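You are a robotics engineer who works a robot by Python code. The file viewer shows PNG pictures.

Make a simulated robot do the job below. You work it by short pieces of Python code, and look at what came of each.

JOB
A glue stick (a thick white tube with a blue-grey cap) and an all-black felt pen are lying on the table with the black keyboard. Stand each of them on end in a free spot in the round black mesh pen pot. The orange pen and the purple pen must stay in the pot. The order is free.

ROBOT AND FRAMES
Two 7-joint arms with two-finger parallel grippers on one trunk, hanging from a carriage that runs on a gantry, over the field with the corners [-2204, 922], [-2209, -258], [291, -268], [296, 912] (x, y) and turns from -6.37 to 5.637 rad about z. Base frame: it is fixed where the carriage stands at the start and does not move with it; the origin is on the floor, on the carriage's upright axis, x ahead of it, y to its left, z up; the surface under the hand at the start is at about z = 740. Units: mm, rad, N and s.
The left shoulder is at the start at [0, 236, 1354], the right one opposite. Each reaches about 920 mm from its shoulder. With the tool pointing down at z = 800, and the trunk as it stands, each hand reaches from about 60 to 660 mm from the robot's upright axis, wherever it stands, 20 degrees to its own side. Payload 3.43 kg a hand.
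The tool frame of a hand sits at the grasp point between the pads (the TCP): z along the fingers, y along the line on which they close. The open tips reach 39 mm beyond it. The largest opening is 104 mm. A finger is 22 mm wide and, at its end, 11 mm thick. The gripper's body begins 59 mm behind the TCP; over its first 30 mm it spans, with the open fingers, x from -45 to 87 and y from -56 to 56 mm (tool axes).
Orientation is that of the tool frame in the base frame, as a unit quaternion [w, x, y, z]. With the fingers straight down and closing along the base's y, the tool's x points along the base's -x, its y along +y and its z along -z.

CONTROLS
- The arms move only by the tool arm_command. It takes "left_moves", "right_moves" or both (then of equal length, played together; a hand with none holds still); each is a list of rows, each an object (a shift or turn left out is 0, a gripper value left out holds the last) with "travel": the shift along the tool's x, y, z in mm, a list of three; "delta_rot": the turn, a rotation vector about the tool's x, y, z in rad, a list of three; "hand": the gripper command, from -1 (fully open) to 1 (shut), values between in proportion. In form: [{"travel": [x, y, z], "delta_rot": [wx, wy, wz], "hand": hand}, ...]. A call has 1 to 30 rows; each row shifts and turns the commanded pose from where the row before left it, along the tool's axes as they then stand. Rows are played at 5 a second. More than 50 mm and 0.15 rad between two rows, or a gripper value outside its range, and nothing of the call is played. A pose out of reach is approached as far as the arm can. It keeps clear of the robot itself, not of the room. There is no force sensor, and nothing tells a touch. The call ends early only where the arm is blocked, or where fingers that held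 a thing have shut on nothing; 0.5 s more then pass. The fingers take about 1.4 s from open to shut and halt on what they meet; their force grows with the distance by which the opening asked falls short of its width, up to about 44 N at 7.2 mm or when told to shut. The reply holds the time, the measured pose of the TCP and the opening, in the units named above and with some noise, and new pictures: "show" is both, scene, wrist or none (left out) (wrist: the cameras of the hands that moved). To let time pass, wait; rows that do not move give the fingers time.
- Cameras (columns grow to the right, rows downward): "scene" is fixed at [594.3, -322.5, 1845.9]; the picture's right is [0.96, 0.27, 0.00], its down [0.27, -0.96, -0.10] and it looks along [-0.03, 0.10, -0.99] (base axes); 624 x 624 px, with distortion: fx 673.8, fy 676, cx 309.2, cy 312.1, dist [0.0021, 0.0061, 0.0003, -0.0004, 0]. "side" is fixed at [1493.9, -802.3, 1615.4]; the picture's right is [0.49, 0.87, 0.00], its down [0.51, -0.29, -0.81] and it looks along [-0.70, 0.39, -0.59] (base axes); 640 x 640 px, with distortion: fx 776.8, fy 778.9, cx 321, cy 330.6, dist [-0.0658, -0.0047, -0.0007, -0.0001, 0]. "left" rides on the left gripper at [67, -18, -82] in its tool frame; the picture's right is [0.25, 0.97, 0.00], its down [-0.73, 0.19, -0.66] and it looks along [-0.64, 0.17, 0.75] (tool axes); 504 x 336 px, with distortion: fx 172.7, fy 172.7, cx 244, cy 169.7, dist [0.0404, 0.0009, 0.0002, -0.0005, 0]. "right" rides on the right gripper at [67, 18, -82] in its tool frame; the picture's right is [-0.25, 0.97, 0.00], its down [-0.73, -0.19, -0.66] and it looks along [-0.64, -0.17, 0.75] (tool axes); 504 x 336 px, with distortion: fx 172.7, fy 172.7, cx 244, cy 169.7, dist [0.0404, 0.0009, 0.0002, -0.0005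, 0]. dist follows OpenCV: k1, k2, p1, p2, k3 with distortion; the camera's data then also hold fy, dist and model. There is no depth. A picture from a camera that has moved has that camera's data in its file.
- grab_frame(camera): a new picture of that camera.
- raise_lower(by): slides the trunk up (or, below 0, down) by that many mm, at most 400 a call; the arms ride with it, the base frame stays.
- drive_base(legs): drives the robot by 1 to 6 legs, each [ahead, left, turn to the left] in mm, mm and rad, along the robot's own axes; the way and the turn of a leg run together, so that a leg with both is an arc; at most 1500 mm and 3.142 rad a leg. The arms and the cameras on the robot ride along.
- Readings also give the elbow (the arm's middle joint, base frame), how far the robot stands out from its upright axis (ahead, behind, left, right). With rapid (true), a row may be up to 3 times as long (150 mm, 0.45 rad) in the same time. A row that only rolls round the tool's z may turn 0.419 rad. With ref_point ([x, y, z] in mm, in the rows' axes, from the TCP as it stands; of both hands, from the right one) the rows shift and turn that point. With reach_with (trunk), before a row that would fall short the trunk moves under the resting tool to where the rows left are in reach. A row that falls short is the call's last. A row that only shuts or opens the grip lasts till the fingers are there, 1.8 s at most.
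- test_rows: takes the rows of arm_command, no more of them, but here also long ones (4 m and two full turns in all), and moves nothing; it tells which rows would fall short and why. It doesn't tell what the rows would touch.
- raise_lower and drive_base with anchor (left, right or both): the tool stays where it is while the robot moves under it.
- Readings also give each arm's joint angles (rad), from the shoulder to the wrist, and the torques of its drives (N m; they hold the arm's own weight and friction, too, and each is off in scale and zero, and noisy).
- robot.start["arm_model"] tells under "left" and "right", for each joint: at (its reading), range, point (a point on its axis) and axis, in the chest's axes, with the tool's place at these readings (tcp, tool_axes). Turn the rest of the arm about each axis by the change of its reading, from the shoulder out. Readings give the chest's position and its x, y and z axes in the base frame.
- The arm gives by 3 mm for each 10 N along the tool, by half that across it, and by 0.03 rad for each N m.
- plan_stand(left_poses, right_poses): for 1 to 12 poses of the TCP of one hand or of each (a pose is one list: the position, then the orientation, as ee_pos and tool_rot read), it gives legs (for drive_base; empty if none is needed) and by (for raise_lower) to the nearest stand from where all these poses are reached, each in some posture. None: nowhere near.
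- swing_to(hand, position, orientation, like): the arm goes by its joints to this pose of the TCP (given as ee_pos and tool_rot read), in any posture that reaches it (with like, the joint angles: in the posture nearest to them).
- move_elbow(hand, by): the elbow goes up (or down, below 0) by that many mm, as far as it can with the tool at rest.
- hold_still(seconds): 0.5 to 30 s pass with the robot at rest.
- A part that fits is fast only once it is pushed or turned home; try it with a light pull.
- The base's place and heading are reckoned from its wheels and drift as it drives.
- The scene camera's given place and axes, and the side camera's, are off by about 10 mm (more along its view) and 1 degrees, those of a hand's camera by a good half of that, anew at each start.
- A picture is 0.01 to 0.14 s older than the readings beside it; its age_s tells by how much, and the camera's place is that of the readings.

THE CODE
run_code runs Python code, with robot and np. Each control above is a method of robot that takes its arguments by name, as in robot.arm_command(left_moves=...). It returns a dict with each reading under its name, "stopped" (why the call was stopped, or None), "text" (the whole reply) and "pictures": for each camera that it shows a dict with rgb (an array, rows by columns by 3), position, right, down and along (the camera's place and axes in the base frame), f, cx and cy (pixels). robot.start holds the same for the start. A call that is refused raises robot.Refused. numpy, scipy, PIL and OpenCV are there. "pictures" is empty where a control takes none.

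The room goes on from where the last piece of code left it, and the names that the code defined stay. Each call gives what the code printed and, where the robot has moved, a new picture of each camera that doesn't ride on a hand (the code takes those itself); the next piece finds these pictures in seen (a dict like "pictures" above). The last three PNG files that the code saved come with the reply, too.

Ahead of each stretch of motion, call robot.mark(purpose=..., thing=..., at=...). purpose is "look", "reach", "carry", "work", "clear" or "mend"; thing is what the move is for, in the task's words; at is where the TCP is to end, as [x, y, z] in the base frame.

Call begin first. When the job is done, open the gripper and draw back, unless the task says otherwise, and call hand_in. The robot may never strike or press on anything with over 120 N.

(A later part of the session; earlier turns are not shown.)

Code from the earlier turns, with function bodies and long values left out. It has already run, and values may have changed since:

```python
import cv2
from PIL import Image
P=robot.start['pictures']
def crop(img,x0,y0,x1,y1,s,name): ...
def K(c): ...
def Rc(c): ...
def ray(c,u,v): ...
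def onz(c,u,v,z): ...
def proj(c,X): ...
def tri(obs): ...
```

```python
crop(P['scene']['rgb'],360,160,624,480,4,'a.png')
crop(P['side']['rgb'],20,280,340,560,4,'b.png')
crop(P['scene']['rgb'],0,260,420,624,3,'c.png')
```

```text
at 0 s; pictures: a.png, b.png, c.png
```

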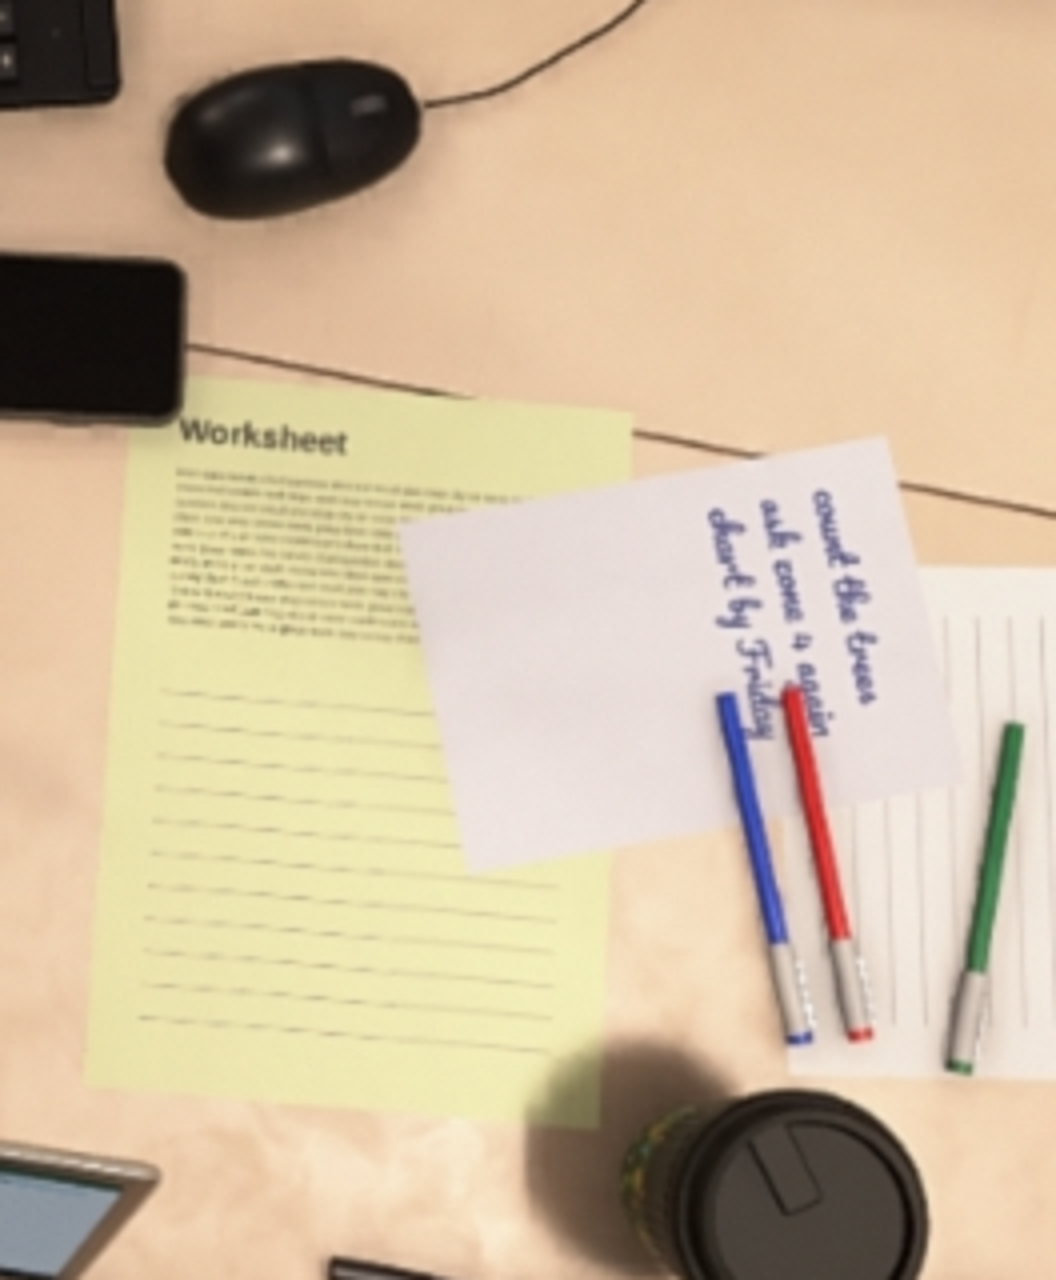

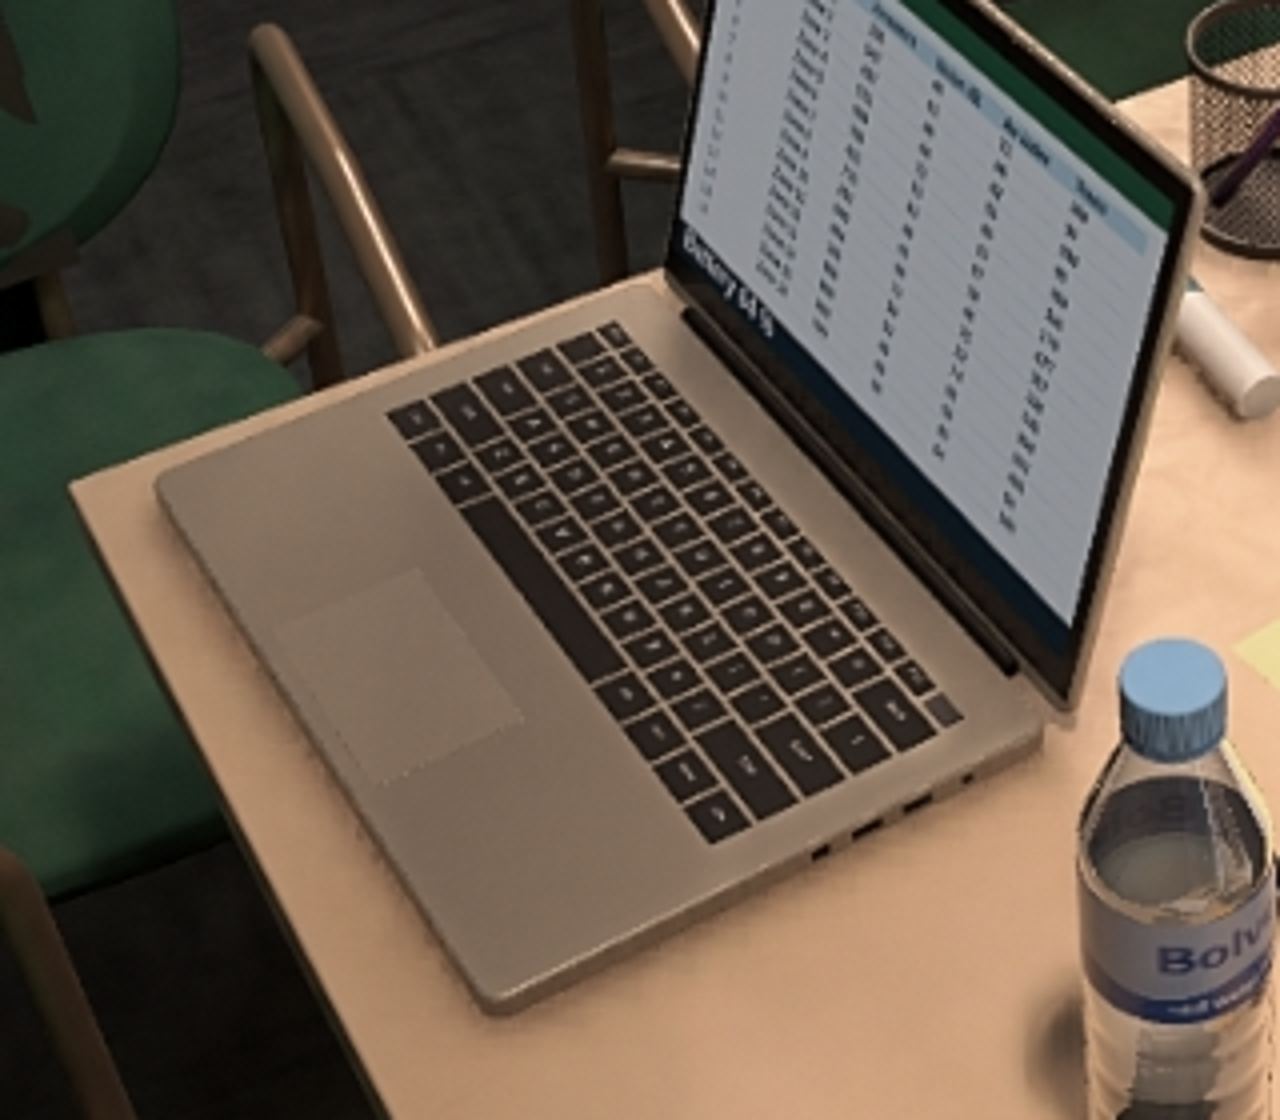

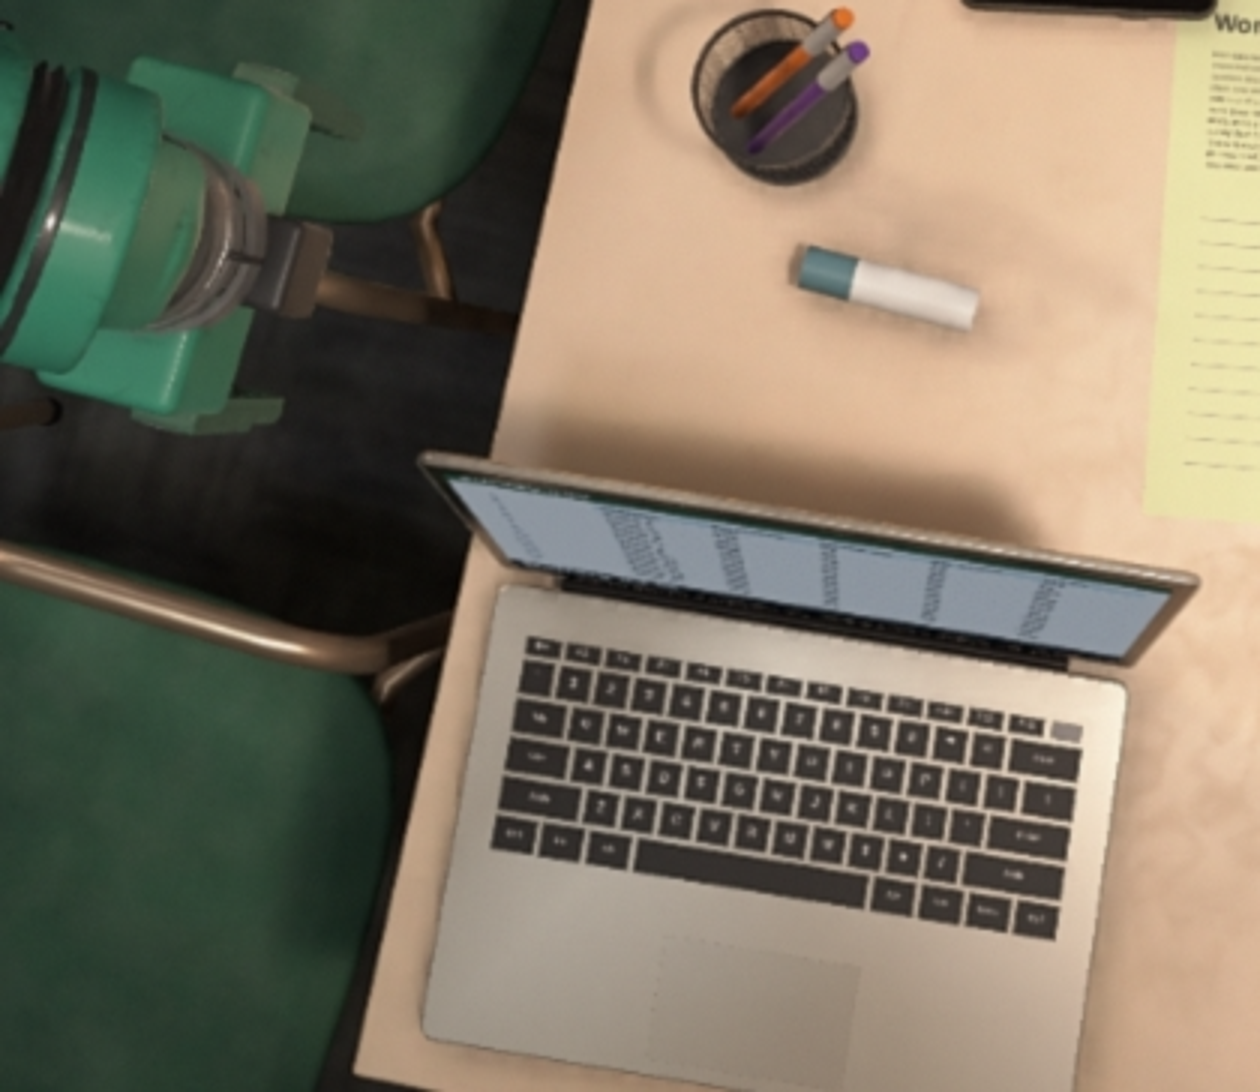

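```python
from scipy.spatial.transform import Rotation as Rot, Slerp
from scipy.optimize import least_squares
def px(x0,y0,s): return lambda x,y:(x0+x/s-0.5,y0+y/s-0.5)
SA=px(100,100,4);SB=px(360,160,4);SC=px(0,260,3);SD=px(410,400,5);SE=px(210,240,7)
DA=px(160,60,4);DB=px(320,200,4);DC=px(20,280,4);DD=px(260,420,5);DE=px(280,255,7)
H=px(0,0,3)
views={'scene':('scene',P['scene']),'side':('side',P['side']),'L0':('left',P['left']),'R0':('right',P['right'])}
pts={
 'ws1':dict(scene=SB(84,1086),side=DB(35,968),L0=H(356,354),R0=H(793,551)),
 'ws2':dict(scene=SB(634,412),side=DB(914,919),L0=H(662,528)),
 'ws3':dict(scene=SB(598,1130)),
 'n1':dict(scene=SB(398,524),side=DB(648,856),L0=H(614,465),R0=H(1003,563)),
 'n2':dict(scene=SB(886,436),side=DB(1130,1068),L0=H(661,582)),
 'n3':dict(scene=SB(470,873),L0=H(500,482),R0=H(907,603)),
 'lin1':dict(scene=SB(789,1075),side=DB(613,1377),L0=H(463,559),R0=H(879,668)),
 'seam':dict(scene=SA(437,431),R0=H(1148,62)),
 'tcorner':dict(scene=SC(355,1073),side=DC(68,486),R0=H(295,376)),
 'pp1':dict(side=DB(461,276),L0=H(958,61),R0=H(1478,10)),
 'pp2':dict(side=DB(689,140),L0=H(1278,40)),
 'led':dict(scene=SA(1090,190),side=DB(713,455),R0=H(1309,363)),
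 'orange':dict(scene=SE(498,181),side=DE(601,153),L0=H(532,199)),
 'purple':dict(scene=SE(534,260),side=DE(573,187),L0=H(507,213)),
 'bcap':dict(scene=SD(531,882),side=DD(266,145),L0=H(83,632)),
 'lapA':dict(scene=SA(165,1248),side=DA(188,688),R0=H(606,455)),
 'lapB':dict(scene=SA(1195,1413),side=DA(640,1065),L0=H(120,513)),
 'k1':dict(scene=SC(527,636),side=DC(615,320),R0=H(561,352)),
 'k2':dict(scene=SC(490,848),side=DC(385,413),R0=H(451,392)),
 'k3':dict(scene=SC(1055,940),side=DC(714,845),R0=H(617,597)),
 'k4':dict(scene=SC(1082,724),side=DC(964,718)),
 'penA':dict(scene=SD(163,387),side=DD(399,378),R0=H(774,617)),
 'penB':dict(scene=SD(609,468),side=DD(694,724),R0=H(802,675)),
 'glueB':dict(scene=SE(803,864),side=DE(393,872),L0=H(428,259),R0=H(853,471)),
 'glueA':dict(scene=SE(404,760),L0=H(402,113),R0=H(842,383)),
 'cuptab':dict(scene=SD(737,318),side=DD(874,298)),
 'post1':dict(scene=SD(817,686),side=DD(708,1006)),
 'purpleB':dict(scene=SE(288,487),side=DE(311,526),L0=H(488,62),R0=H(906,318)),
 'orangeB':dict(scene=SE(248,405),L0=H(514,50),R0=H(929,296)),
}
table=['ws1','ws2','ws3','n1','n2','n3','lin1','seam','tcorner','pp1','pp2']
# known: finger tip centres
known=[('side',DA(146,476),[332,-341.9-57.5,1090.4-39]),('side',DA(393,419),[332,-341.9+57.5,1090.4-39]),
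       ('side',DA(929,330),[474.7,-41.8-57.5,1143.4-39]),('side',DA(1149,277),[474.7,-41.8+57.5,1143.4-39]),
       ('scene',SA(652,295),[474.7,-41.8-57.5,1143.4-39])]
camn=['scene','side','left','right']
def corr(c,e):
    c=dict(c);R=Rc(c);U,_,Vt=np.linalg.svd(R);R=U@Vt
    c['position']=np.array(c['position'])+R.T@e[:3]
    R2=Rot.from_rotvec(e[3:6]).as_matrix()@R
    c['right'],c['down'],c['along']=R2
    return c
def BA(verbose=True):
    names=list(pts)
    X0=[]
    for n in names:
        ob=[(views[k][1],*uv) for k,uv in pts[n].items()]
        X0.append(tri(ob)[0] if len(ob)>1 else onz(*ob[0],740))
    vn=[k for k in views if views[k][0] in('left','right')]
    x0=np.r_[np.zeros(24),740,np.zeros(6*len(vn)),np.ravel(X0)]
    o=25+6*len(vn)
    def cams(x):
        E={k:x[6*i:6*i+6] for i,k in enumerate(camn)}
        C={k:corr(v[1],E[v[0]]+(x[25+6*vn.index(k):31+6*vn.index(k)] if k in vn else 0)) for k,v in views.items()}
        return E,C
    def res(x):
        E,C=cams(x);X=x[o:].reshape(-1,3);r=[]
        for k in C:
            idx=[i for i,n in enumerate(names) if k in pts[n]]
            if idx: r+=list(((proj(C[k],X[idx])-np.array([pts[names[i]][k] for i in idx]))/0.6).ravel())
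        for i,n in enumerate(names):
            if n in table: r.append((X[i,2]-x[24])/0.7)
        for k,uv,Y in known: r+=list((proj(C[k],Y)[0]-uv)/1.2)
        for k in camn:
            s=1 if k in('scene','side') else 0.55
            r+=list(E[k][:3]/(np.array([6,6,10])*s))+list(E[k][3:]/(0.011*s))
        for j in range(len(vn)):
            r+=list(x[25+6*j:28+6*j]/0.7)+list(x[28+6*j:31+6*j]/0.002)
        r.append((x[24]-740)/5)
        return np.array(r)
    s=least_squares(res,x0,loss='soft_l1',x_scale='jac')
    E,C=cams(s.x);X=dict(zip(names,s.x[o:].reshape(-1,3)))
    if verbose:
        print('table',s.x[24],'cost',s.cost)
        for k in E: print(k,E[k])
        for n in names: print(n,X[n].round(1),{k:(proj(C[k],X[n])[0]-uv).round(1).tolist() for k,uv in pts[n].items()})
        for k,uv,Y in known: print(k,proj(C[k],Y)[0]-uv)
    return E,C,X,s.x[24]
E,C,X,zt=BA()
```

```text
table 739.3344557648817 cost 33.85414469518693
scene [  1.948   1.001 -10.298  -0.011   0.009  -0.016]
side [ 2.928 -2.696 -3.66   0.002  0.006 -0.006]
left [-0.27   1.454 -5.88  -0.003 -0.001 -0.003]
right [ 7.183  0.167 -2.462  0.001 -0.     0.   ]
ws1 [ 714.1 -360.1  739.4] {'scene': [0.1, -0.6], 'side': [-0.6, 0.3], 'L0': [0.0, -0.1], 'R0': [0.1, 0.4]}
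ws2 [869.3 -33.2 739.5] {'scene': [-0.2, 0.1], 'side': [0.2, 0.2], 'L0': [0.2, -0.1]}
ws3 [ 920.4 -325.   739.3] {'scene': [-0.0, -0.0]}
n1 [ 785.  -104.4  739.6] {'scene': [-0.1, 0.3], 'side': [0.0, 0.4], 'L0': [0.0, 0.1], 'R0': [4.6, -2.6]}
n2 [974.  -16.6 739.2] {'scene': [0.2, 0.3], 'side': [0.0, -0.3], 'L0': [0.3, -0.1]}
n3 [ 846.5 -236.   739.2] {'scene': [-0.0, -0.7], 'L0': [-1.0, 0.3], 'R0': [-0.7, 0.3]}
lin1 [ 990.9 -283.4  739.3] {'scene': [0.3, -0.1], 'side': [-0.1, -0.1], 'L0': [0.1, -0.4], 'R0': [-0.7, 0.1]}
seam [341.2 -72.4 739.3] {'scene': [-0.0, 0.1], 'R0': [0.1, 0.0]}
tcorner [ 381.3 -749.   739.3] {'scene': [-0.2, -0.0], 'side': [0.1, 0.1], 'R0': [-0.0, 0.2]}
pp1 [371.9  96.4 739.3] {'side': [-0.7, 0.3], 'L0': [0.3, 0.1], 'R0': [0.2, 0.2]}
pp2 [315.5 300.4 739.2] {'side': [-0.2, -0.1], 'L0': [0.1, 0.2]}
led [583.9  94.8 752.9] {'scene': [-0.3, -0.0], 'side': [0.3, -0.1], 'R0': [-0.2, 0.1]}
orange [ 498.8 -159.8  870.7] {'scene': [0.1, 0.0], 'side': [-0.2, -0.1], 'L0': [0.1, -0.0]}
purple [ 510.3 -174.5  871.3] {'scene': [-0.1, 0.1], 'side': [0.2, -0.0], 'L0': [-0.0, -0.0]}
bcap [ 904.2 -487.8  952.3] {'scene': [-0.0, 0.2], 'side': [-0.0, -0.1], 'L0': [0.3, 0.0]}
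lapA [ 383.5 -408.5  976.4] {'scene': [0.1, 0.5], 'side': [0.1, -0.3], 'R0': [0.3, -0.2]}
lapB [ 717.8 -374.   975.8] {'scene': [-0.1, -0.0], 'side': [0.3, 0.2], 'L0': [-0.2, 0.0]}
k1 [ 410.  -506.1  755.3] {'scene': [0.1, -0.0], 'side': [0.2, 0.0], 'R0': [-0.5, -0.0]}
k2 [ 421.  -616.5  754.6] {'scene': [-0.1, 0.1], 'side': [0.2, 0.1], 'R0': [-0.1, 0.0]}
k3 [ 721.4 -585.1  754. ] {'scene': [0.2, -0.1], 'side': [-0.3, -0.1], 'R0': [0.5, -0.2]}
k4 [ 707.8 -475.3  752.9] {'scene': [-0.1, 0.1], 'side': [0.1, 0.0]}
penA [ 826.5 -405.2  747.4] {'scene': [0.1, -0.5], 'side': [-0.8, 0.2], 'R0': [0.6, 0.9]}
penB [ 971.1 -394.9  744.2] {'scene': [-0.1, 0.3], 'side': [0.3, -0.1], 'R0': [-0.1, -0.3]}
glueB [ 598.2 -278.   752.1] {'scene': [0.4, 0.2], 'side': [0.1, -0.1], 'L0': [-0.5, -0.3], 'R0': [0.5, -0.6]}
glueA [ 500.  -279.   754.4] {'scene': [-0.8, 0.3], 'L0': [0.5, 0.2], 'R0': [0.1, 0.4]}
cuptab [ 956.1 -336.7  866.5] {'scene': [-0.2, 0.2], 'side': [0.2, -0.0]}
post1 [1047.7 -442.6  749.1] {'scene': [0.1, -0.1], 'side': [-0.2, 0.0]}
purpleB [ 456.7 -222.2  748. ] {'scene': [-0.2, -0.3], 'side': [-0.0, -0.0], 'L0': [-0.2, 0.6], 'R0': [-0.4, -0.3]}
orangeB [ 444.1 -204.6  748.6] {'scene': [0.9, -0.8], 'L0': [-0.3, -0.4], 'R0': [-0.5, -0.0]}
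side [-0.081 -0.333]
side [-0.608 -0.521]
side [-0.104 -0.116]
side [0.136 0.21 ]
scene [ 0.899 -0.704]
at 0 s; pictures: none, as the robot has not moved
```

```python
del pts['n1']['R0']
E,C,X,zt=BA(False)
rim={'scene':[SE(*p) for p in [(330,168),(151,345),(200,222),(200,470),(330,531),(450,490),(510,390),(420,192)]],
 'side':[DE(*p) for p in [(261,250),(410,167),(410,338),(310,187),(310,318),(510,315),(558,262),(500,186)]],
 'L0':[H(*p) for p in [(405,70),(450,10),(425,140),(470,180),(420,25)]]}
def fitcirc(obs,x0):
    def r(x):
        return [np.linalg.norm(onz(C[k],u,v,x[2])[:2]-x[:2])-x[3] for k in obs for u,v in obs[k]]
    s=least_squares(r,x0);return s.x,s.fun
print(fitcirc(rim,[470,-200,835,40]))
bot={'scene':[SE(*p) for p in [(360,573),(470,530),(531,410),(270,545)]],
 'side':[DE(*p) for p in [(410,631),(554,550),(300,600),(510,605)]],
 'L0':[H(*p) for p in [(585,110),(560,45),(565,155)]],'R0':[H(*p) for p in [(882,325),(935,270),(900,288)]]}
print(fitcirc(bot,[470,-200,740,40]))
cup={'scene':[SD(*p) for p in [(750,162),(910,320),(750,482),(592,320)]],'side':[DD(*p) for p in [(713,340),(1068,350),(890,490)]]}
print(fitcirc(cup,[960,-340,855,45]))
for p in [(417,714),(392,806),(815,820),(797,910),(535,745),(512,840)]: print(onz(C['scene'],*SE(*p),751))
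for p in [(166,371),(161,403),(611,457),(607,481),(292,396),(289,422),(180,412),(265,427)]: print(onz(C['scene'],*SD(*p),744))
for p in [(148,370),(393,380)]: print(onz(C['side'],*DD(*p),880))
print({k:v.round(1) for k,v in X.items()})
```

```text
(array([ 469.553, -199.077,  836.696,   39.8  ]), array([ 0.07 , -0.366,  0.489, -0.851,  0.261,  0.886,  0.434, -0.316,
       -0.835,  0.844,  0.593,  0.768,  0.782, -0.435, -0.839, -0.291,
       -1.056,  0.595,  0.5  , -0.708, -0.525]))
(array([ 467.804, -198.584,  741.768,   40.447]), array([ 0.058, -0.187,  0.502, -0.625,  0.429, -0.188, -0.864, -0.164,
        0.943,  0.243, -0.845,  1.121, -1.283,  0.859]))
(array([ 965.06 , -336.437,  853.927,   45.979]), array([-0.368,  0.134, -0.608, -0.076,  0.585,  0.262,  0.071]))
[ 501.14 -266.98  751.  ]
[ 501.082 -289.238  751.   ]
[ 597.752 -267.278  751.   ]
[ 598.947 -288.596  751.   ]
[ 529.826 -266.973  751.   ]
[ 530.339 -289.765  751.   ]
[ 827.214 -401.105  744.   ]
[ 827.993 -411.308  744.   ]
[ 971.361 -390.846  744.   ]
[ 971.75  -398.495  744.   ]
[ 868.21  -398.395  744.   ]
[ 869.137 -406.591  744.   ]
[ 834.556 -412.495  744.   ]
[ 862.044 -410.09   744.   ]
[ 895.261 -517.745  880.   ]
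[ 928.477 -465.875  880.   ]
{'ws1': array([ 714.3, -360.1,  739.4]), 'ws2': array([869.4, -33.1, 739.5]), 'ws3': array([ 920.6, -324.9,  739.4]), 'n1': array([ 784.8, -104. ,  739.5]), 'n2': array([974.1, -16.6, 739.2]), 'n3': array([ 846.6, -236. ,  739.2]), 'lin1': array([ 991.1, -283.4,  739.4]), 'seam': array([341.5, -72.5, 739.3]), 'tcorner': array([ 381.4, -749.1,  739.3]), 'pp1': array([372.2,  96.2, 739.4]), 'pp2': array([315.7, 300.1, 739.3]), 'led': array([584.1,  94.6, 753.1]), 'orange': array([ 498.9, -159.8,  870.7]), 'purple': array([ 510.4, -174.5,  871.3]), 'bcap': array([ 904.3, -487.7,  952.3]), 'lapA': array([ 383.6, -408.6,  976.4]), 'lapB': array([ 717.9, -374. ,  975.8]), 'k1': array([ 410.1, -506.2,  755.3]), 'k2': array([ 421.1, -616.6,  754.6]), 'k3': array([ 721.6, -585.1,  754.1]), 'k4': array([ 708. , -475.3,  753. ]), 'penA': array([ 826.7, -405.3,  747.5]), 'penB': array([ 971.3, -394.9,  744.4]), 'glueB': array([ 598.3, -278. ,  752.2]), 'glueA': array([ 500.2, -279.1,  754.5]), 'cuptab': array([ 956.2, -336.6,  866.6]), 'post1': array([1047.9, -442.6,  749.2]), 'purpleB': array([ 456.9, -222.3,  748.1]), 'orangeB': array([ 444.3, -204.7,  748.7])}
at 0 s; pictures: none, as the robot has not moved
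```

```python
def avg(cam,n=8):
    fs=[robot.grab_frame(camera=cam) for _ in range(n)]
    c=dict(fs[-1]['pictures'][cam]); 
    c['rgb']=np.mean([f['pictures'][cam]['rgb'].astype(float) for f in fs],0).round().astype(np.uint8)
    for k in('position','right','down','along'): c[k]=np.mean([f['pictures'][cam][k] for f in fs],0)
    return c
r=robot.grab_frame(camera='scene');print(r['text'])
def gam(img,g=0.55): return (255*(img/255.)**g).astype(np.uint8)
crop(gam(P['scene']['rgb']),140,0,360,190,5,'a.png')
crop(gam(P['side']['rgb']),160,0,480,190,4,'b.png')
print(robot.plan_stand(left_poses=[[845,-405,779,0,0,1,0]])['text'])
```

```text
taken
legs: [[290.7, -265.1, 0.0], [0.0, 0.0, -0.524]]
by: -300.0
at 0 s; pictures: scene, side, a.png, b.png
```

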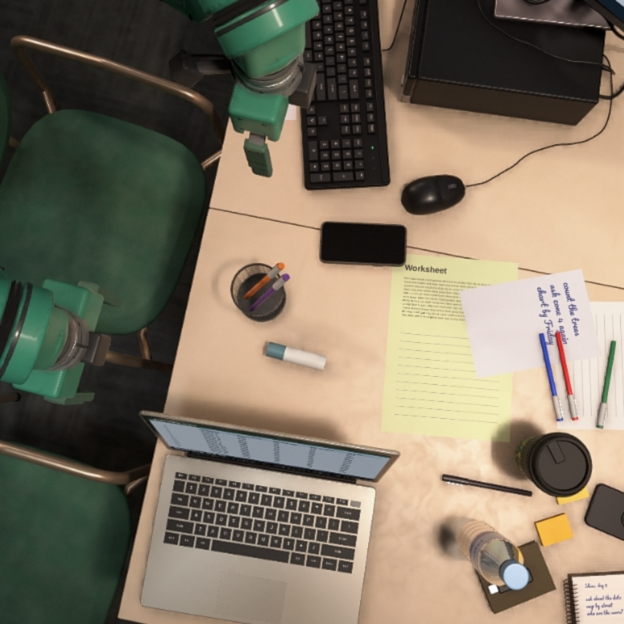

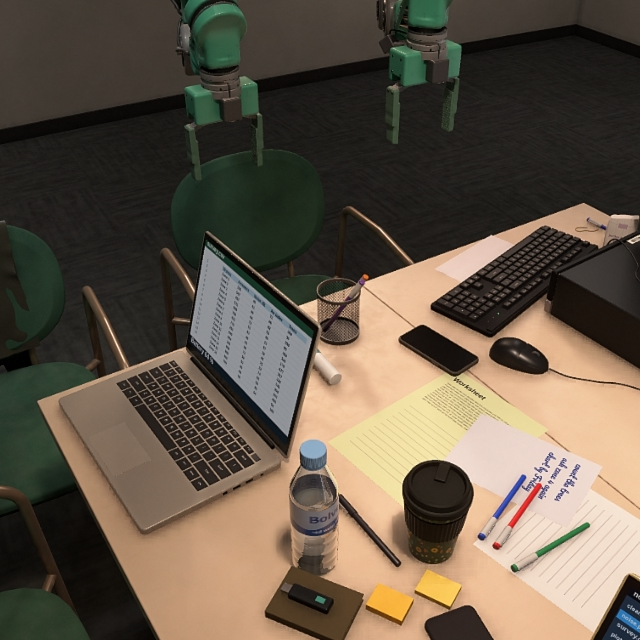

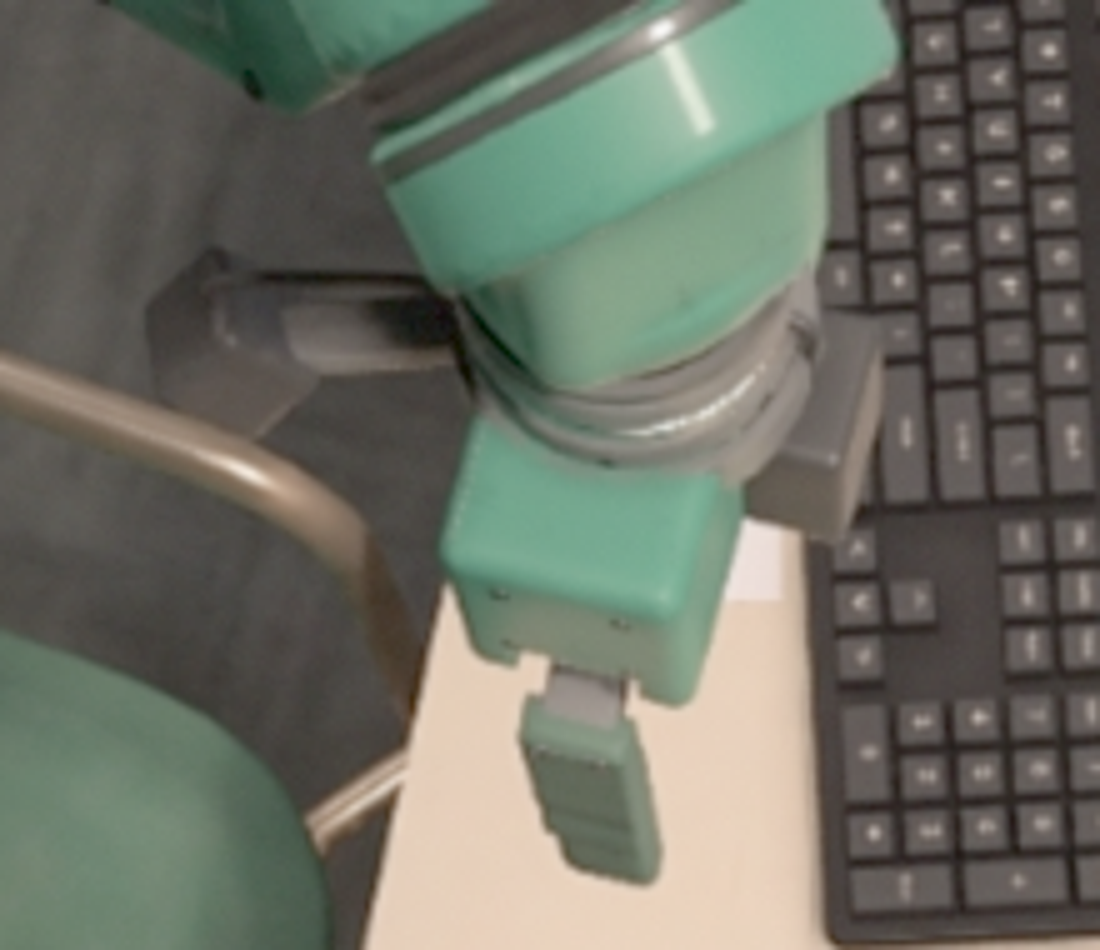

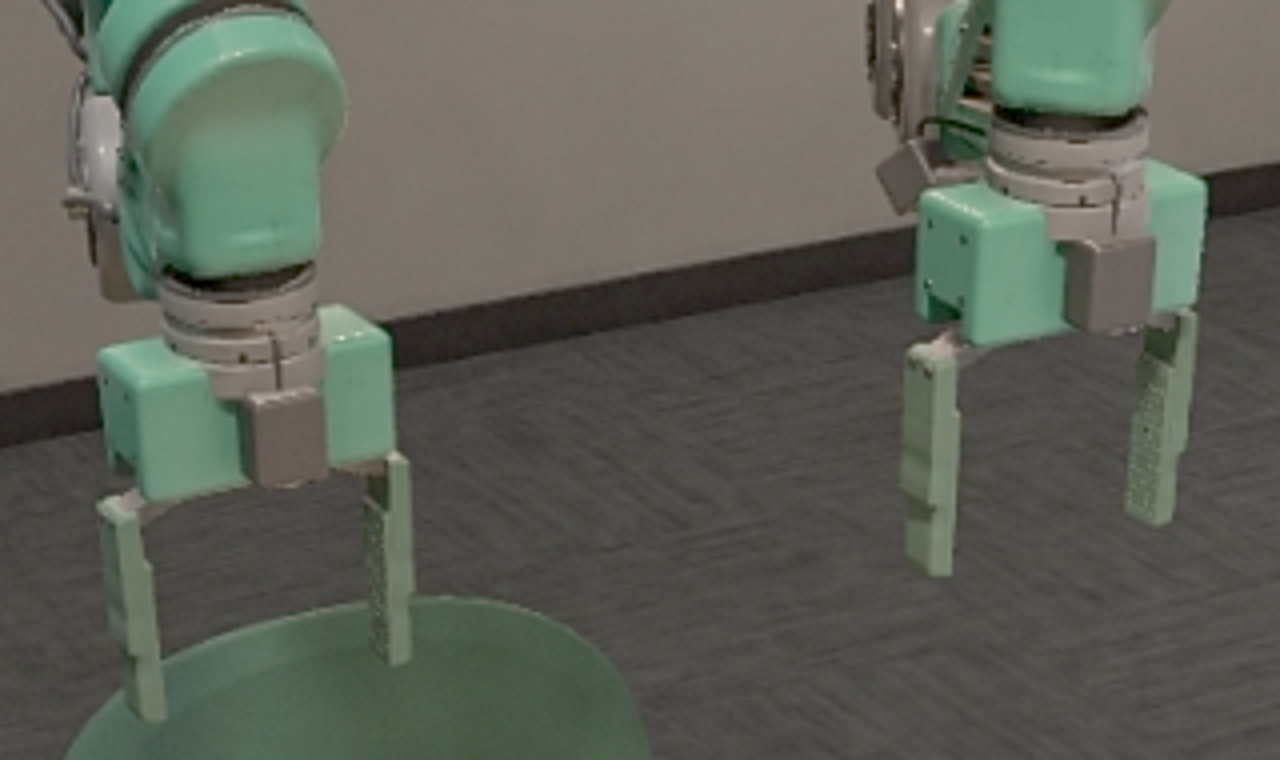

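```python
AM=robot.start['arm_model']
def fk(q,side,base):
    # base=(x,y,theta,chest z)
    m=AM[side];R=Rot.from_euler('z',base[2]).as_matrix();t=np.array([base[0],base[1],base[3]],float)
    ps=[];ax=[]
    for i in range(7):
        p=np.array(m['point'][i]);a=np.array(m['axis'][i]);a=a/np.linalg.norm(a)
        ps.append(R@p+t);ax.append(R@a)
        Ri=cv2.Rodrigues(a*(q[i]-m['at'][i]))[0]
        t=t+R@(p-Ri@p);R=R@Ri
    return R@np.array(m['tcp'])+t,R@np.array(m['tool_axes']).T,np.array(ps),np.array(ax)
def ik(p,Rt,q,side,base,it=30):
    q=np.array(q,float);rg=np.array(AM[side]['range'])
    for _ in range(it):
        pp,RR,ps,ax=fk(q,side,base)
        e=np.r_[(p-pp)/300,Rot.from_matrix(Rt@RR.T).as_rotvec()]
        if np.linalg.norm(e)<2e-4:break
        J=np.r_[np.cross(ax,pp-ps).T/300,ax.T];w=np.ones(7)
        for k in range(3):
            Jw=J*w;dq=Jw.T@np.linalg.solve(Jw@Jw.T+1e-3*np.eye(6),e)
            bad=((q+dq>rg[:,1])&(q>=rg[:,1]-1e-6))|((q+dq<rg[:,0])&(q<=rg[:,0]+1e-6))
            if not bad.any():break
            w[bad]=0
        dq*=min(1,0.2/(np.abs(dq).max()+1e-9))
        q=np.clip(q+dq,rg[:,0],rg[:,1])
    return q,np.linalg.norm(e[:3])*300,np.linalg.norm(e[3:])
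def boxpts(x,y,z,n=(4,6,4)):
    return np.array(np.meshgrid(np.linspace(*x,n[0]),np.linspace(*y,n[1]),np.linspace(*z,n[2]))).reshape(3,-1).T
def handparts(g,side='left'):
    s=-1 if side=='left' else 1
    f=np.r_[boxpts((-11,11),(g/2,g/2+11),(12,39),(6,4,12)),boxpts((-11,11),(g/2,g/2+15),(-59,12),(4,3,15))]
    return {'fing':(np.r_[f,f*[1,-1,1]],0),'box':(np.r_[boxpts((-23,23),(-56,56),(-118,-59),(4,12,5)),boxpts((-45,-23),(-18,18),(-108,-62))],0),
            'cam':(np.array([[72,19*s,-89.],[50,13*s,-105]]),21),'flange':(np.array([[0,0,-125.],[0,0,-145],[0,0,-170]]),38),'wrist':(np.array([[0,0,-214.5]]),52)}
def sd_cyl(Q,c,r,z0,z1):
    d=np.c_[np.linalg.norm(Q[:,:2]-c,axis=1)-r,np.maximum(z0-Q[:,2],Q[:,2]-z1)]
    return np.linalg.norm(np.maximum(d,0),axis=1)+np.minimum(d.max(1),0)
def sd_seg(Q,a,b,r):
    a=np.array(a,float);b=np.array(b,float);t=np.clip((Q-a)@(b-a)/((b-a)@(b-a)),0,1)
    return np.linalg.norm(Q-a-t[:,None]*(b-a),axis=1)-r
def sd_box(Q,o,Rm,lo,hi):
    L=(Q-o)@Rm;d=np.maximum(lo-L,L-hi)
    return np.linalg.norm(np.maximum(d,0),axis=1)+np.minimum(d.max(1),0)
hinge=tri([(C['scene'],*SC(1130,664)),(C['side'],*DC(1070,715))]);print('hinge',hinge)
u=X['lapA']-X['lapB'];Lw=np.linalg.norm(u);u/=Lw;v=hinge[0]-X['lapB'];v-=u*(u@v);Lh=np.linalg.norm(v);v/=Lh
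LR=np.c_[u,v,np.cross(u,v)]
pot=np.array([469.2,-199.]);rimz=838.5
def sd_pot(Q):
    d=np.c_[np.abs(np.linalg.norm(Q[:,:2]-pot,axis=1)-39.8)-1.7,Q[:,2]-rimz]
    return np.linalg.norm(np.maximum(d,0),axis=1)+np.minimum(d.max(1),0)
print('pc',tri([(C['scene'],412,78),(C['side'],*DB(945,297))]), onz(C['scene'],574,124,740))
print('monitor corner rays',[onz(C['L0'],*H(1375,513),z) for z in(900,950,1000)],[onz(C['L0'],*H(890,718),z) for z in(900,950,1000)],[onz(C['scene'],620,35,z) for z in (900,950,1000)])
print('armrest',tri([(C['scene'],17,41),(C['side'],*DA(755,597))]),'chair back',[onz(C['side'],*DA(440,355),z) for z in (800,850,900)])
OB={'table':lambda Q:Q[:,2]-739.4,
 'laptop':lambda Q:sd_box(Q,X['lapB'],LR,np.array([-2,-2,-4]),np.array([Lw+2,Lh,4])),
 'bottle':lambda Q:np.minimum(sd_cyl(Q,[904,-488],33,739,905),sd_cyl(Q,[904,-488],20,739,953)),
 'cup':lambda Q:sd_cyl(Q,[965,-336.4],46,739,867),
 'pot':sd_pot,
 'orange':lambda Q:sd_seg(Q,X['orangeB'],X['orange'],4.8),'purple':lambda Q:sd_seg(Q,X['purpleB'],X['purple'],4.8)}
def clear(p,R,g,ps=None,thr=40,side='left'):
    parts={k:(Q@R.T+p,r) for k,(Q,r) in handparts(g,side).items()}
    if ps is not None:
        parts['fore']=(np.linspace(ps[5],ps[4],12),55);parts['elbow']=(np.linspace(ps[4],ps[3],5),75)
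    out={}
    for k,(Q,r) in parts.items():
        for o,f in OB.items():
            d=f(Q).min()-r
            if d<thr: out[k+'-'+o]=round(float(d),1)
    return out
R0=np.diag([-1.,1,-1])
def Rz(d): return Rot.from_euler('z',d,degrees=True).as_matrix()
def Ry(d): return Rot.from_euler('y',d,degrees=True).as_matrix()
def Rx(d): return Rot.from_euler('x',d,degrees=True).as_matrix()
def ori(yaw,fwd,roll=0): return Rz(yaw)@Ry(-fwd)@R0@Rz(roll)
for a in (0,5,8,12):
    R=ori(4.6,a);tip=np.array([843,-404.7,741+11*np.sin(np.radians(a))])
    print(a,clear(tip-39*R[:,2],R,30))
```

```text
hinge (array([ 725.388, -438.59 ,  751.59 ]), [0.0, 0.0])
pc (array([619.907, 191.977, 831.903]), [1.4, 1.4]) [909.346 225.708 740.   ]
monitor corner rays [array([555.249, 516.345, 900.   ]), array([532.595, 429.654, 950.   ]), array([ 509.941,  342.964, 1000.   ])] [array([973.678, 296.143, 900.   ]), array([888.142, 242.545, 950.   ]), array([ 802.607,  188.946, 1000.   ])] [array([901.419, 298.255, 900.   ]), array([885.471, 265.729, 950.   ]), array([ 869.523,  233.202, 1000.   ])]
armrest (array([-122.363,  173.725,  640.035]), [3.7, 3.7]) chair back [array([-254.869,   13.576,  800.   ]), array([-148.069,  -36.045,  850.   ]), array([-41.27 , -85.666, 900.   ])]
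0 {'fing-table': 1.6, 'fing-bottle': 39.2, 'box-bottle': 11.6, 'cam-laptop': 32.1, 'flange-bottle': 32.2}
5 {'fing-table': 1.6, 'box-bottle': 18.0, 'cam-laptop': 21.8}
8 {'fing-table': 1.6, 'box-bottle': 22.2, 'cam-laptop': 15.9}
12 {'fing-table': 1.6, 'box-bottle': 28.0, 'cam-laptop': 8.6, 'wrist-laptop': 26.2}
at 0 s; pictures: none, as the robot has not moved
```

```python
gB=np.array([598.3,-278.1,750.7]);gA=np.array([501.,-278.2,750.7]);gL=97.3;gr=11.2
def glue_grasp(al,ov,h=2.0):
    R=ori(0,-al);a=np.radians(al)
    tip=np.array([gB[0]-ov+11*np.cos(a),gB[1],739.4+h+11*np.sin(a)])
    return tip-39*R[:,2],R
d=(X['purple']-X['purpleB'])[:2];d/=np.linalg.norm(d);al_=np.r_[d,0];n_=np.array([d[1],-d[0],0]);print(al_,n_,np.degrees(np.arctan2(n_[1],n_[0])))
for k in('purpleB','purple','orangeB','orange'): print(k,(X[k][:2]-pot)@al_[:2],(X[k][:2]-pot)@n_[:2])
def glue_place(pg,Rg,yaw,bot,top_dir):
    # returns the TCP pose with the cap end at bot, stick along top_dir
    Rv=Rz(yaw)@Ry(-90)
    t=top_dir/np.linalg.norm(top_dir);ax=np.cross([0,0,1],t);Rl=Rot.from_rotvec(ax/(np.linalg.norm(ax)+1e-12)*np.arccos(t[2])).as_matrix()
    M=Rl@Rv
    return bot+M@(pg-gA),M@Rg
for al in (15,25,35,45):
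  for ov in (13,16):
    pg,Rg=glue_grasp(al,ov)
    for drop in (0,5):
        best=[]
        for yaw in range(-90,-20,8):
          for ba in (-4,0,4):
            for ta in (0,-6,-12,-18):
              for to in (18,21,24):
                bot=np.r_[pot,743+drop]+ba*al_+26.3*n_;top=np.r_[pot,743+drop+96]+ta*al_+to*n_
                p,R=glue_place(pg,Rg,yaw,bot,top-bot)
                Q=handparts(29)['fing'][0]@R.T+p
                cf=min(OB[o](Q).min() for o in('pot','purple','orange'))
                S=np.linspace(bot,top,25);cs=min(OB['purple'](S).min()+0.6,OB['pot'](S).min())-gr
                if cs>-0.7: best.append((round(cf,1),round(cs,1),yaw,ba,ta,to))
        print(al,ov,drop,sorted(best)[-2:])
  print(clear(pg,Rg,45))
```

```text
[0.745 0.667 0.   ] [ 0.667 -0.745  0.   ] -48.18866122899793
purpleB -24.68174095332116 9.200032729995248
purple 47.047202982727555 9.20003272999525
orangeB -22.35343383772377 -12.327887857731797
orange 48.26414261200171 -9.403868510463859
15 13 0 [(np.float64(-1.5), np.float64(0.6), -42, 0, -6, 24), (np.float64(-1.4), np.float64(-0.7), -58, 4, -12, 21)]
15 13 5 [(np.float64(-1.3), np.float64(-0.1), -58, -4, -12, 21), (np.float64(-1.3), np.float64(0.6), -50, 0, -6, 24)]
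15 16 0 [(np.float64(-1.5), np.float64(0.6), -42, 0, -6, 24), (np.float64(-1.4), np.float64(-0.7), -58, 4, -12, 21)]
15 16 5 [(np.float64(-1.3), np.float64(-0.3), -42, -4, -6, 21), (np.float64(-1.3), np.float64(0.6), -50, 0, -6, 24)]
{'fing-table': 2.0}
25 13 0 [(np.float64(-1.1), np.float64(0.6), -58, 0, -6, 24), (np.float64(-0.9), np.float64(0.3), -58, 4, -6, 24)]
25 13 5 [(np.float64(0.8), np.float64(-0.7), -58, 4, -6, 21), (np.float64(0.8), np.float64(-0.3), -58, -4, -6, 21)]
25 16 0 [(np.float64(-1.3), np.float64(-0.3), -66, -4, -12, 21), (np.float64(-1.3), np.float64(0.6), -42, 0, -6, 24)]
25 16 5 [(np.float64(-0.5), np.float64(-0.7), -58, 4, -6, 21), (np.float64(-0.3), np.float64(-0.5), -58, 0, -6, 21)]
{'fing-table': 2.0}
35 13 0 [(np.float64(-0.8), np.float64(-0.5), -74, 0, -12, 21), (np.float64(-0.7), np.float64(-0.7), -82, 4, -12, 21)]
35 13 5 [(np.float64(1.6), np.float64(-0.3), -58, -4, -6, 21), (np.float64(1.9), np.float64(-0.5), -58, 0, -6, 21)]
35 16 0 [(np.float64(-1.1), np.float64(-0.7), -74, 4, -12, 21), (np.float64(-0.9), np.float64(-0.7), -82, 4, -12, 21)]
35 16 5 [(np.float64(0.4), np.float64(-0.7), -58, 4, -6, 21), (np.float64(0.6), np.float64(-0.3), -82, 0, -12, 21)]
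{'fing-table': 2.0}
45 13 0 [(np.float64(-0.3), np.float64(-0.3), -82, -4, -12, 21), (np.float64(-0.2), np.float64(-0.5), -82, 0, -12, 21)]
45 13 5 [(np.float64(2.3), np.float64(-0.1), -82, -4, -12, 21), (np.float64(2.8), np.float64(-0.7), -66, 4, -6, 21)]
45 16 0 [(np.float64(-0.9), np.float64(0.3), -58, -4, -6, 24), (np.float64(-0.8), np.float64(-0.3), -82, -4, -12, 21)]
45 16 5 [(np.float64(0.7), np.float64(-0.5), -58, 0, -6, 21), (np.float64(1.0), np.float64(-0.7), -66, 4, -6, 21)]
{'fing-table': 2.0}
at 0 s; pictures: none, as the robot has not moved
```

```python
def quat(R): x,y,z,w=Rot.from_matrix(R).as_quat();return [w,x,y,z]
def q2R(q): return Rot.from_quat([q[1],q[2],q[3],q[0]]).as_matrix()
def interp(p0,Ra,p1,Rb,dp=40,dr=0.13):
    rv=Rot.from_matrix(Ra.T@Rb).as_rotvec()
    n=max(1,int(np.ceil(max(np.linalg.norm(p1-p0)/dp,np.linalg.norm(rv)/dr))))
    return [(p0+(p1-p0)*i/n,Ra@Rot.from_rotvec(rv*i/n).as_matrix()) for i in range(1,n+1)]
def sim(way,q,base,g=40,thr=30,side='left'):
    p,R,_,_=fk(q,side,base)
    for name,(p1,R1) in way:
        me=0;cl={}
        for pp,RR in interp(p,R,p1,R1,25,0.1):
            q,e1,e2=ik(pp,RR,q,side,base);me=max(me,e1+e2*200)
            ps=fk(q,side,base)[2]
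            for k,v in clear(pp,RR,g,ps,thr).items(): cl[k]=min(v,cl.get(k,99))
        p,R=p1,R1
        print('  ',name,round(me,1),q.round(2),'elb',ps[3].round(),cl)
    return q
pg,Rg=glue_grasp(25,14)
bot=np.r_[pot,751]+26.3*n_;top=np.r_[pot,847]-6*al_+23*n_
pp_,Rp=glue_place(pg,Rg,-56,bot,top-bot)
up=np.array([0,0,1.])
Rn=ori(4.6,6);pn=np.array([843,-404.7,742])-39*Rn[:,2]
q0=np.array(robot.start['left_joint angles'])
for base in [(150,-256,0,1354),(190,-256,0,1354),(220,-220,0,1354),(240,-160,0,1354),(190,-200,-0.2,1354)]:
    print(base)
    q=sim([('pre',(pg+90*up,Rg)),('grasp',(pg,Rg)),('lift',(pg+110*up,Rg)),('above',(pp_+115*up,Rp)),('place',(pp_,Rp))],q0,base)
```

```text
(150, -256, 0, 1354)
   pre 0.1 [-0.44  0.59  0.29  0.57  2.45  2.35  2.72] elb [ 366. -121. 1146.] {}
   grasp 11.9 [-0.44  0.92 -0.19  0.44  2.71  1.9   2.94] elb [ 390. -132. 1162.] {'fing-table': 2.0}
   lift 0.1 [-0.44  0.63  0.12  0.8   2.33  2.53  2.6 ] elb [ 361. -119. 1131.] {'fing-table': 24.0}
   above 115.7 [-0.72 -0.74 -0.23  2.51  2.86  0.46  3.  ] elb [ -15.  126. 1112.] {}
   place 115.7 [-0.7  -0.67 -0.14  2.15  2.86  0.3   3.  ] elb [   4.  102. 1088.] {'fing-orange': -0.9, 'fing-purple': -1.6, 'fing-pot': -1.3}
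(190, -256, 0, 1354)
   pre 0.0 [-0.47  0.34  0.47  0.71  2.38  2.48  2.67] elb [ 367. -109. 1118.] {}
   grasp 0.0 [-0.47  0.58  0.14  0.55  2.65  2.05  2.9 ] elb [ 390. -121. 1122.] {'fing-table': 2.0}
   lift 0.0 [-0.47  0.32  0.53  0.73  2.3   2.58  2.61] elb [ 365. -108. 1121.] {'fing-table': 24.0}
   above 97.5 [-0.77 -0.83 -0.25  2.57  2.86  0.44  3.  ] elb [  15.  151. 1136.] {}
   place 102.7 [-0.74 -0.65 -0.34  2.31  2.86  0.3   3.  ] elb [  33.  124. 1106.] {'fing-orange': -0.9, 'fing-purple': -1.6, 'fing-pot': -1.3}
(220, -220, 0, 1354)
   pre 0.0 [-0.55  0.3   0.47  0.78  2.41  2.49  2.76] elb [ 381.  -82. 1110.] {}
   grasp 0.0 [-0.55  0.52  0.16  0.62  2.66  2.07  2.97] elb [ 400.  -94. 1111.] {'fing-table': 2.0}
   lift 0.0 [-0.55  0.28  0.52  0.8   2.33  2.58  2.69] elb [ 379.  -81. 1113.] {'fing-table': 24.0}
   above 65.0 [-0.86 -0.75 -0.39  2.57  2.86  0.49  3.  ] elb [  63.  197. 1133.] {}
   place 79.4 [-0.83 -0.76 -0.12  2.22  2.86  0.34  3.  ] elb [  78.  172. 1104.] {'fing-orange': -0.9, 'fing-purple': -1.6, 'fing-pot': -1.3}
(240, -160, 0, 1354)
   pre 0.0 [-0.65  0.43  0.35  0.76  2.51  2.4   2.93] elb [ 404.  -50. 1117.] {}
   grasp 26.1 [-0.64  0.67 -0.15  0.83  2.68  2.12  3.  ] elb [ 412.  -52. 1106.] {'fing-table': 2.0}
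   lift 13.6 [-0.65  0.63 -0.15  1.16  2.35  2.61  2.79] elb [ 401.  -48. 1097.] {'fing-table': 24.0}
   above 31.0 [-0.95 -0.76 -0.12  2.47  2.86  0.57  3.  ] elb [ 116.  248. 1105.] {}
   place 62.7 [-0.93 -0.66 -0.12  2.19  2.86  0.42  3.  ] elb [ 129.  226. 1085.] {'fing-orange': -0.9, 'fing-purple': -1.6, 'fing-pot': -1.3}
(190, -200, -0.2, 1354)
   pre 0.0 [-0.39  0.28  0.47  0.82  2.42  2.49  2.8 ] elb [ 388.  -69. 1105.] {'box-laptop': 28.2}
   grasp 0.0 [-0.39  0.49  0.14  0.7   2.67  2.09  3.  ] elb [ 405.  -80. 1103.] {'fing-table': 2.0}
   lift 0.0 [-0.39  0.27  0.47  0.88  2.33  2.61  2.72] elb [ 387.  -69. 1104.] {'fing-table': 24.0}
   above 51.0 [-0.7  -0.75 -0.38  2.57  2.86  0.5   3.  ] elb [  87.  219. 1133.] {}
   place 72.2 [-0.67 -0.76 -0.1   2.22  2.86  0.36  3.  ] elb [ 101.  193. 1104.] {'fing-orange': -0.9, 'fing-purple': -1.6, 'fing-pot': -1.3}
at 0 s; pictures: none, as the robot has not moved
```

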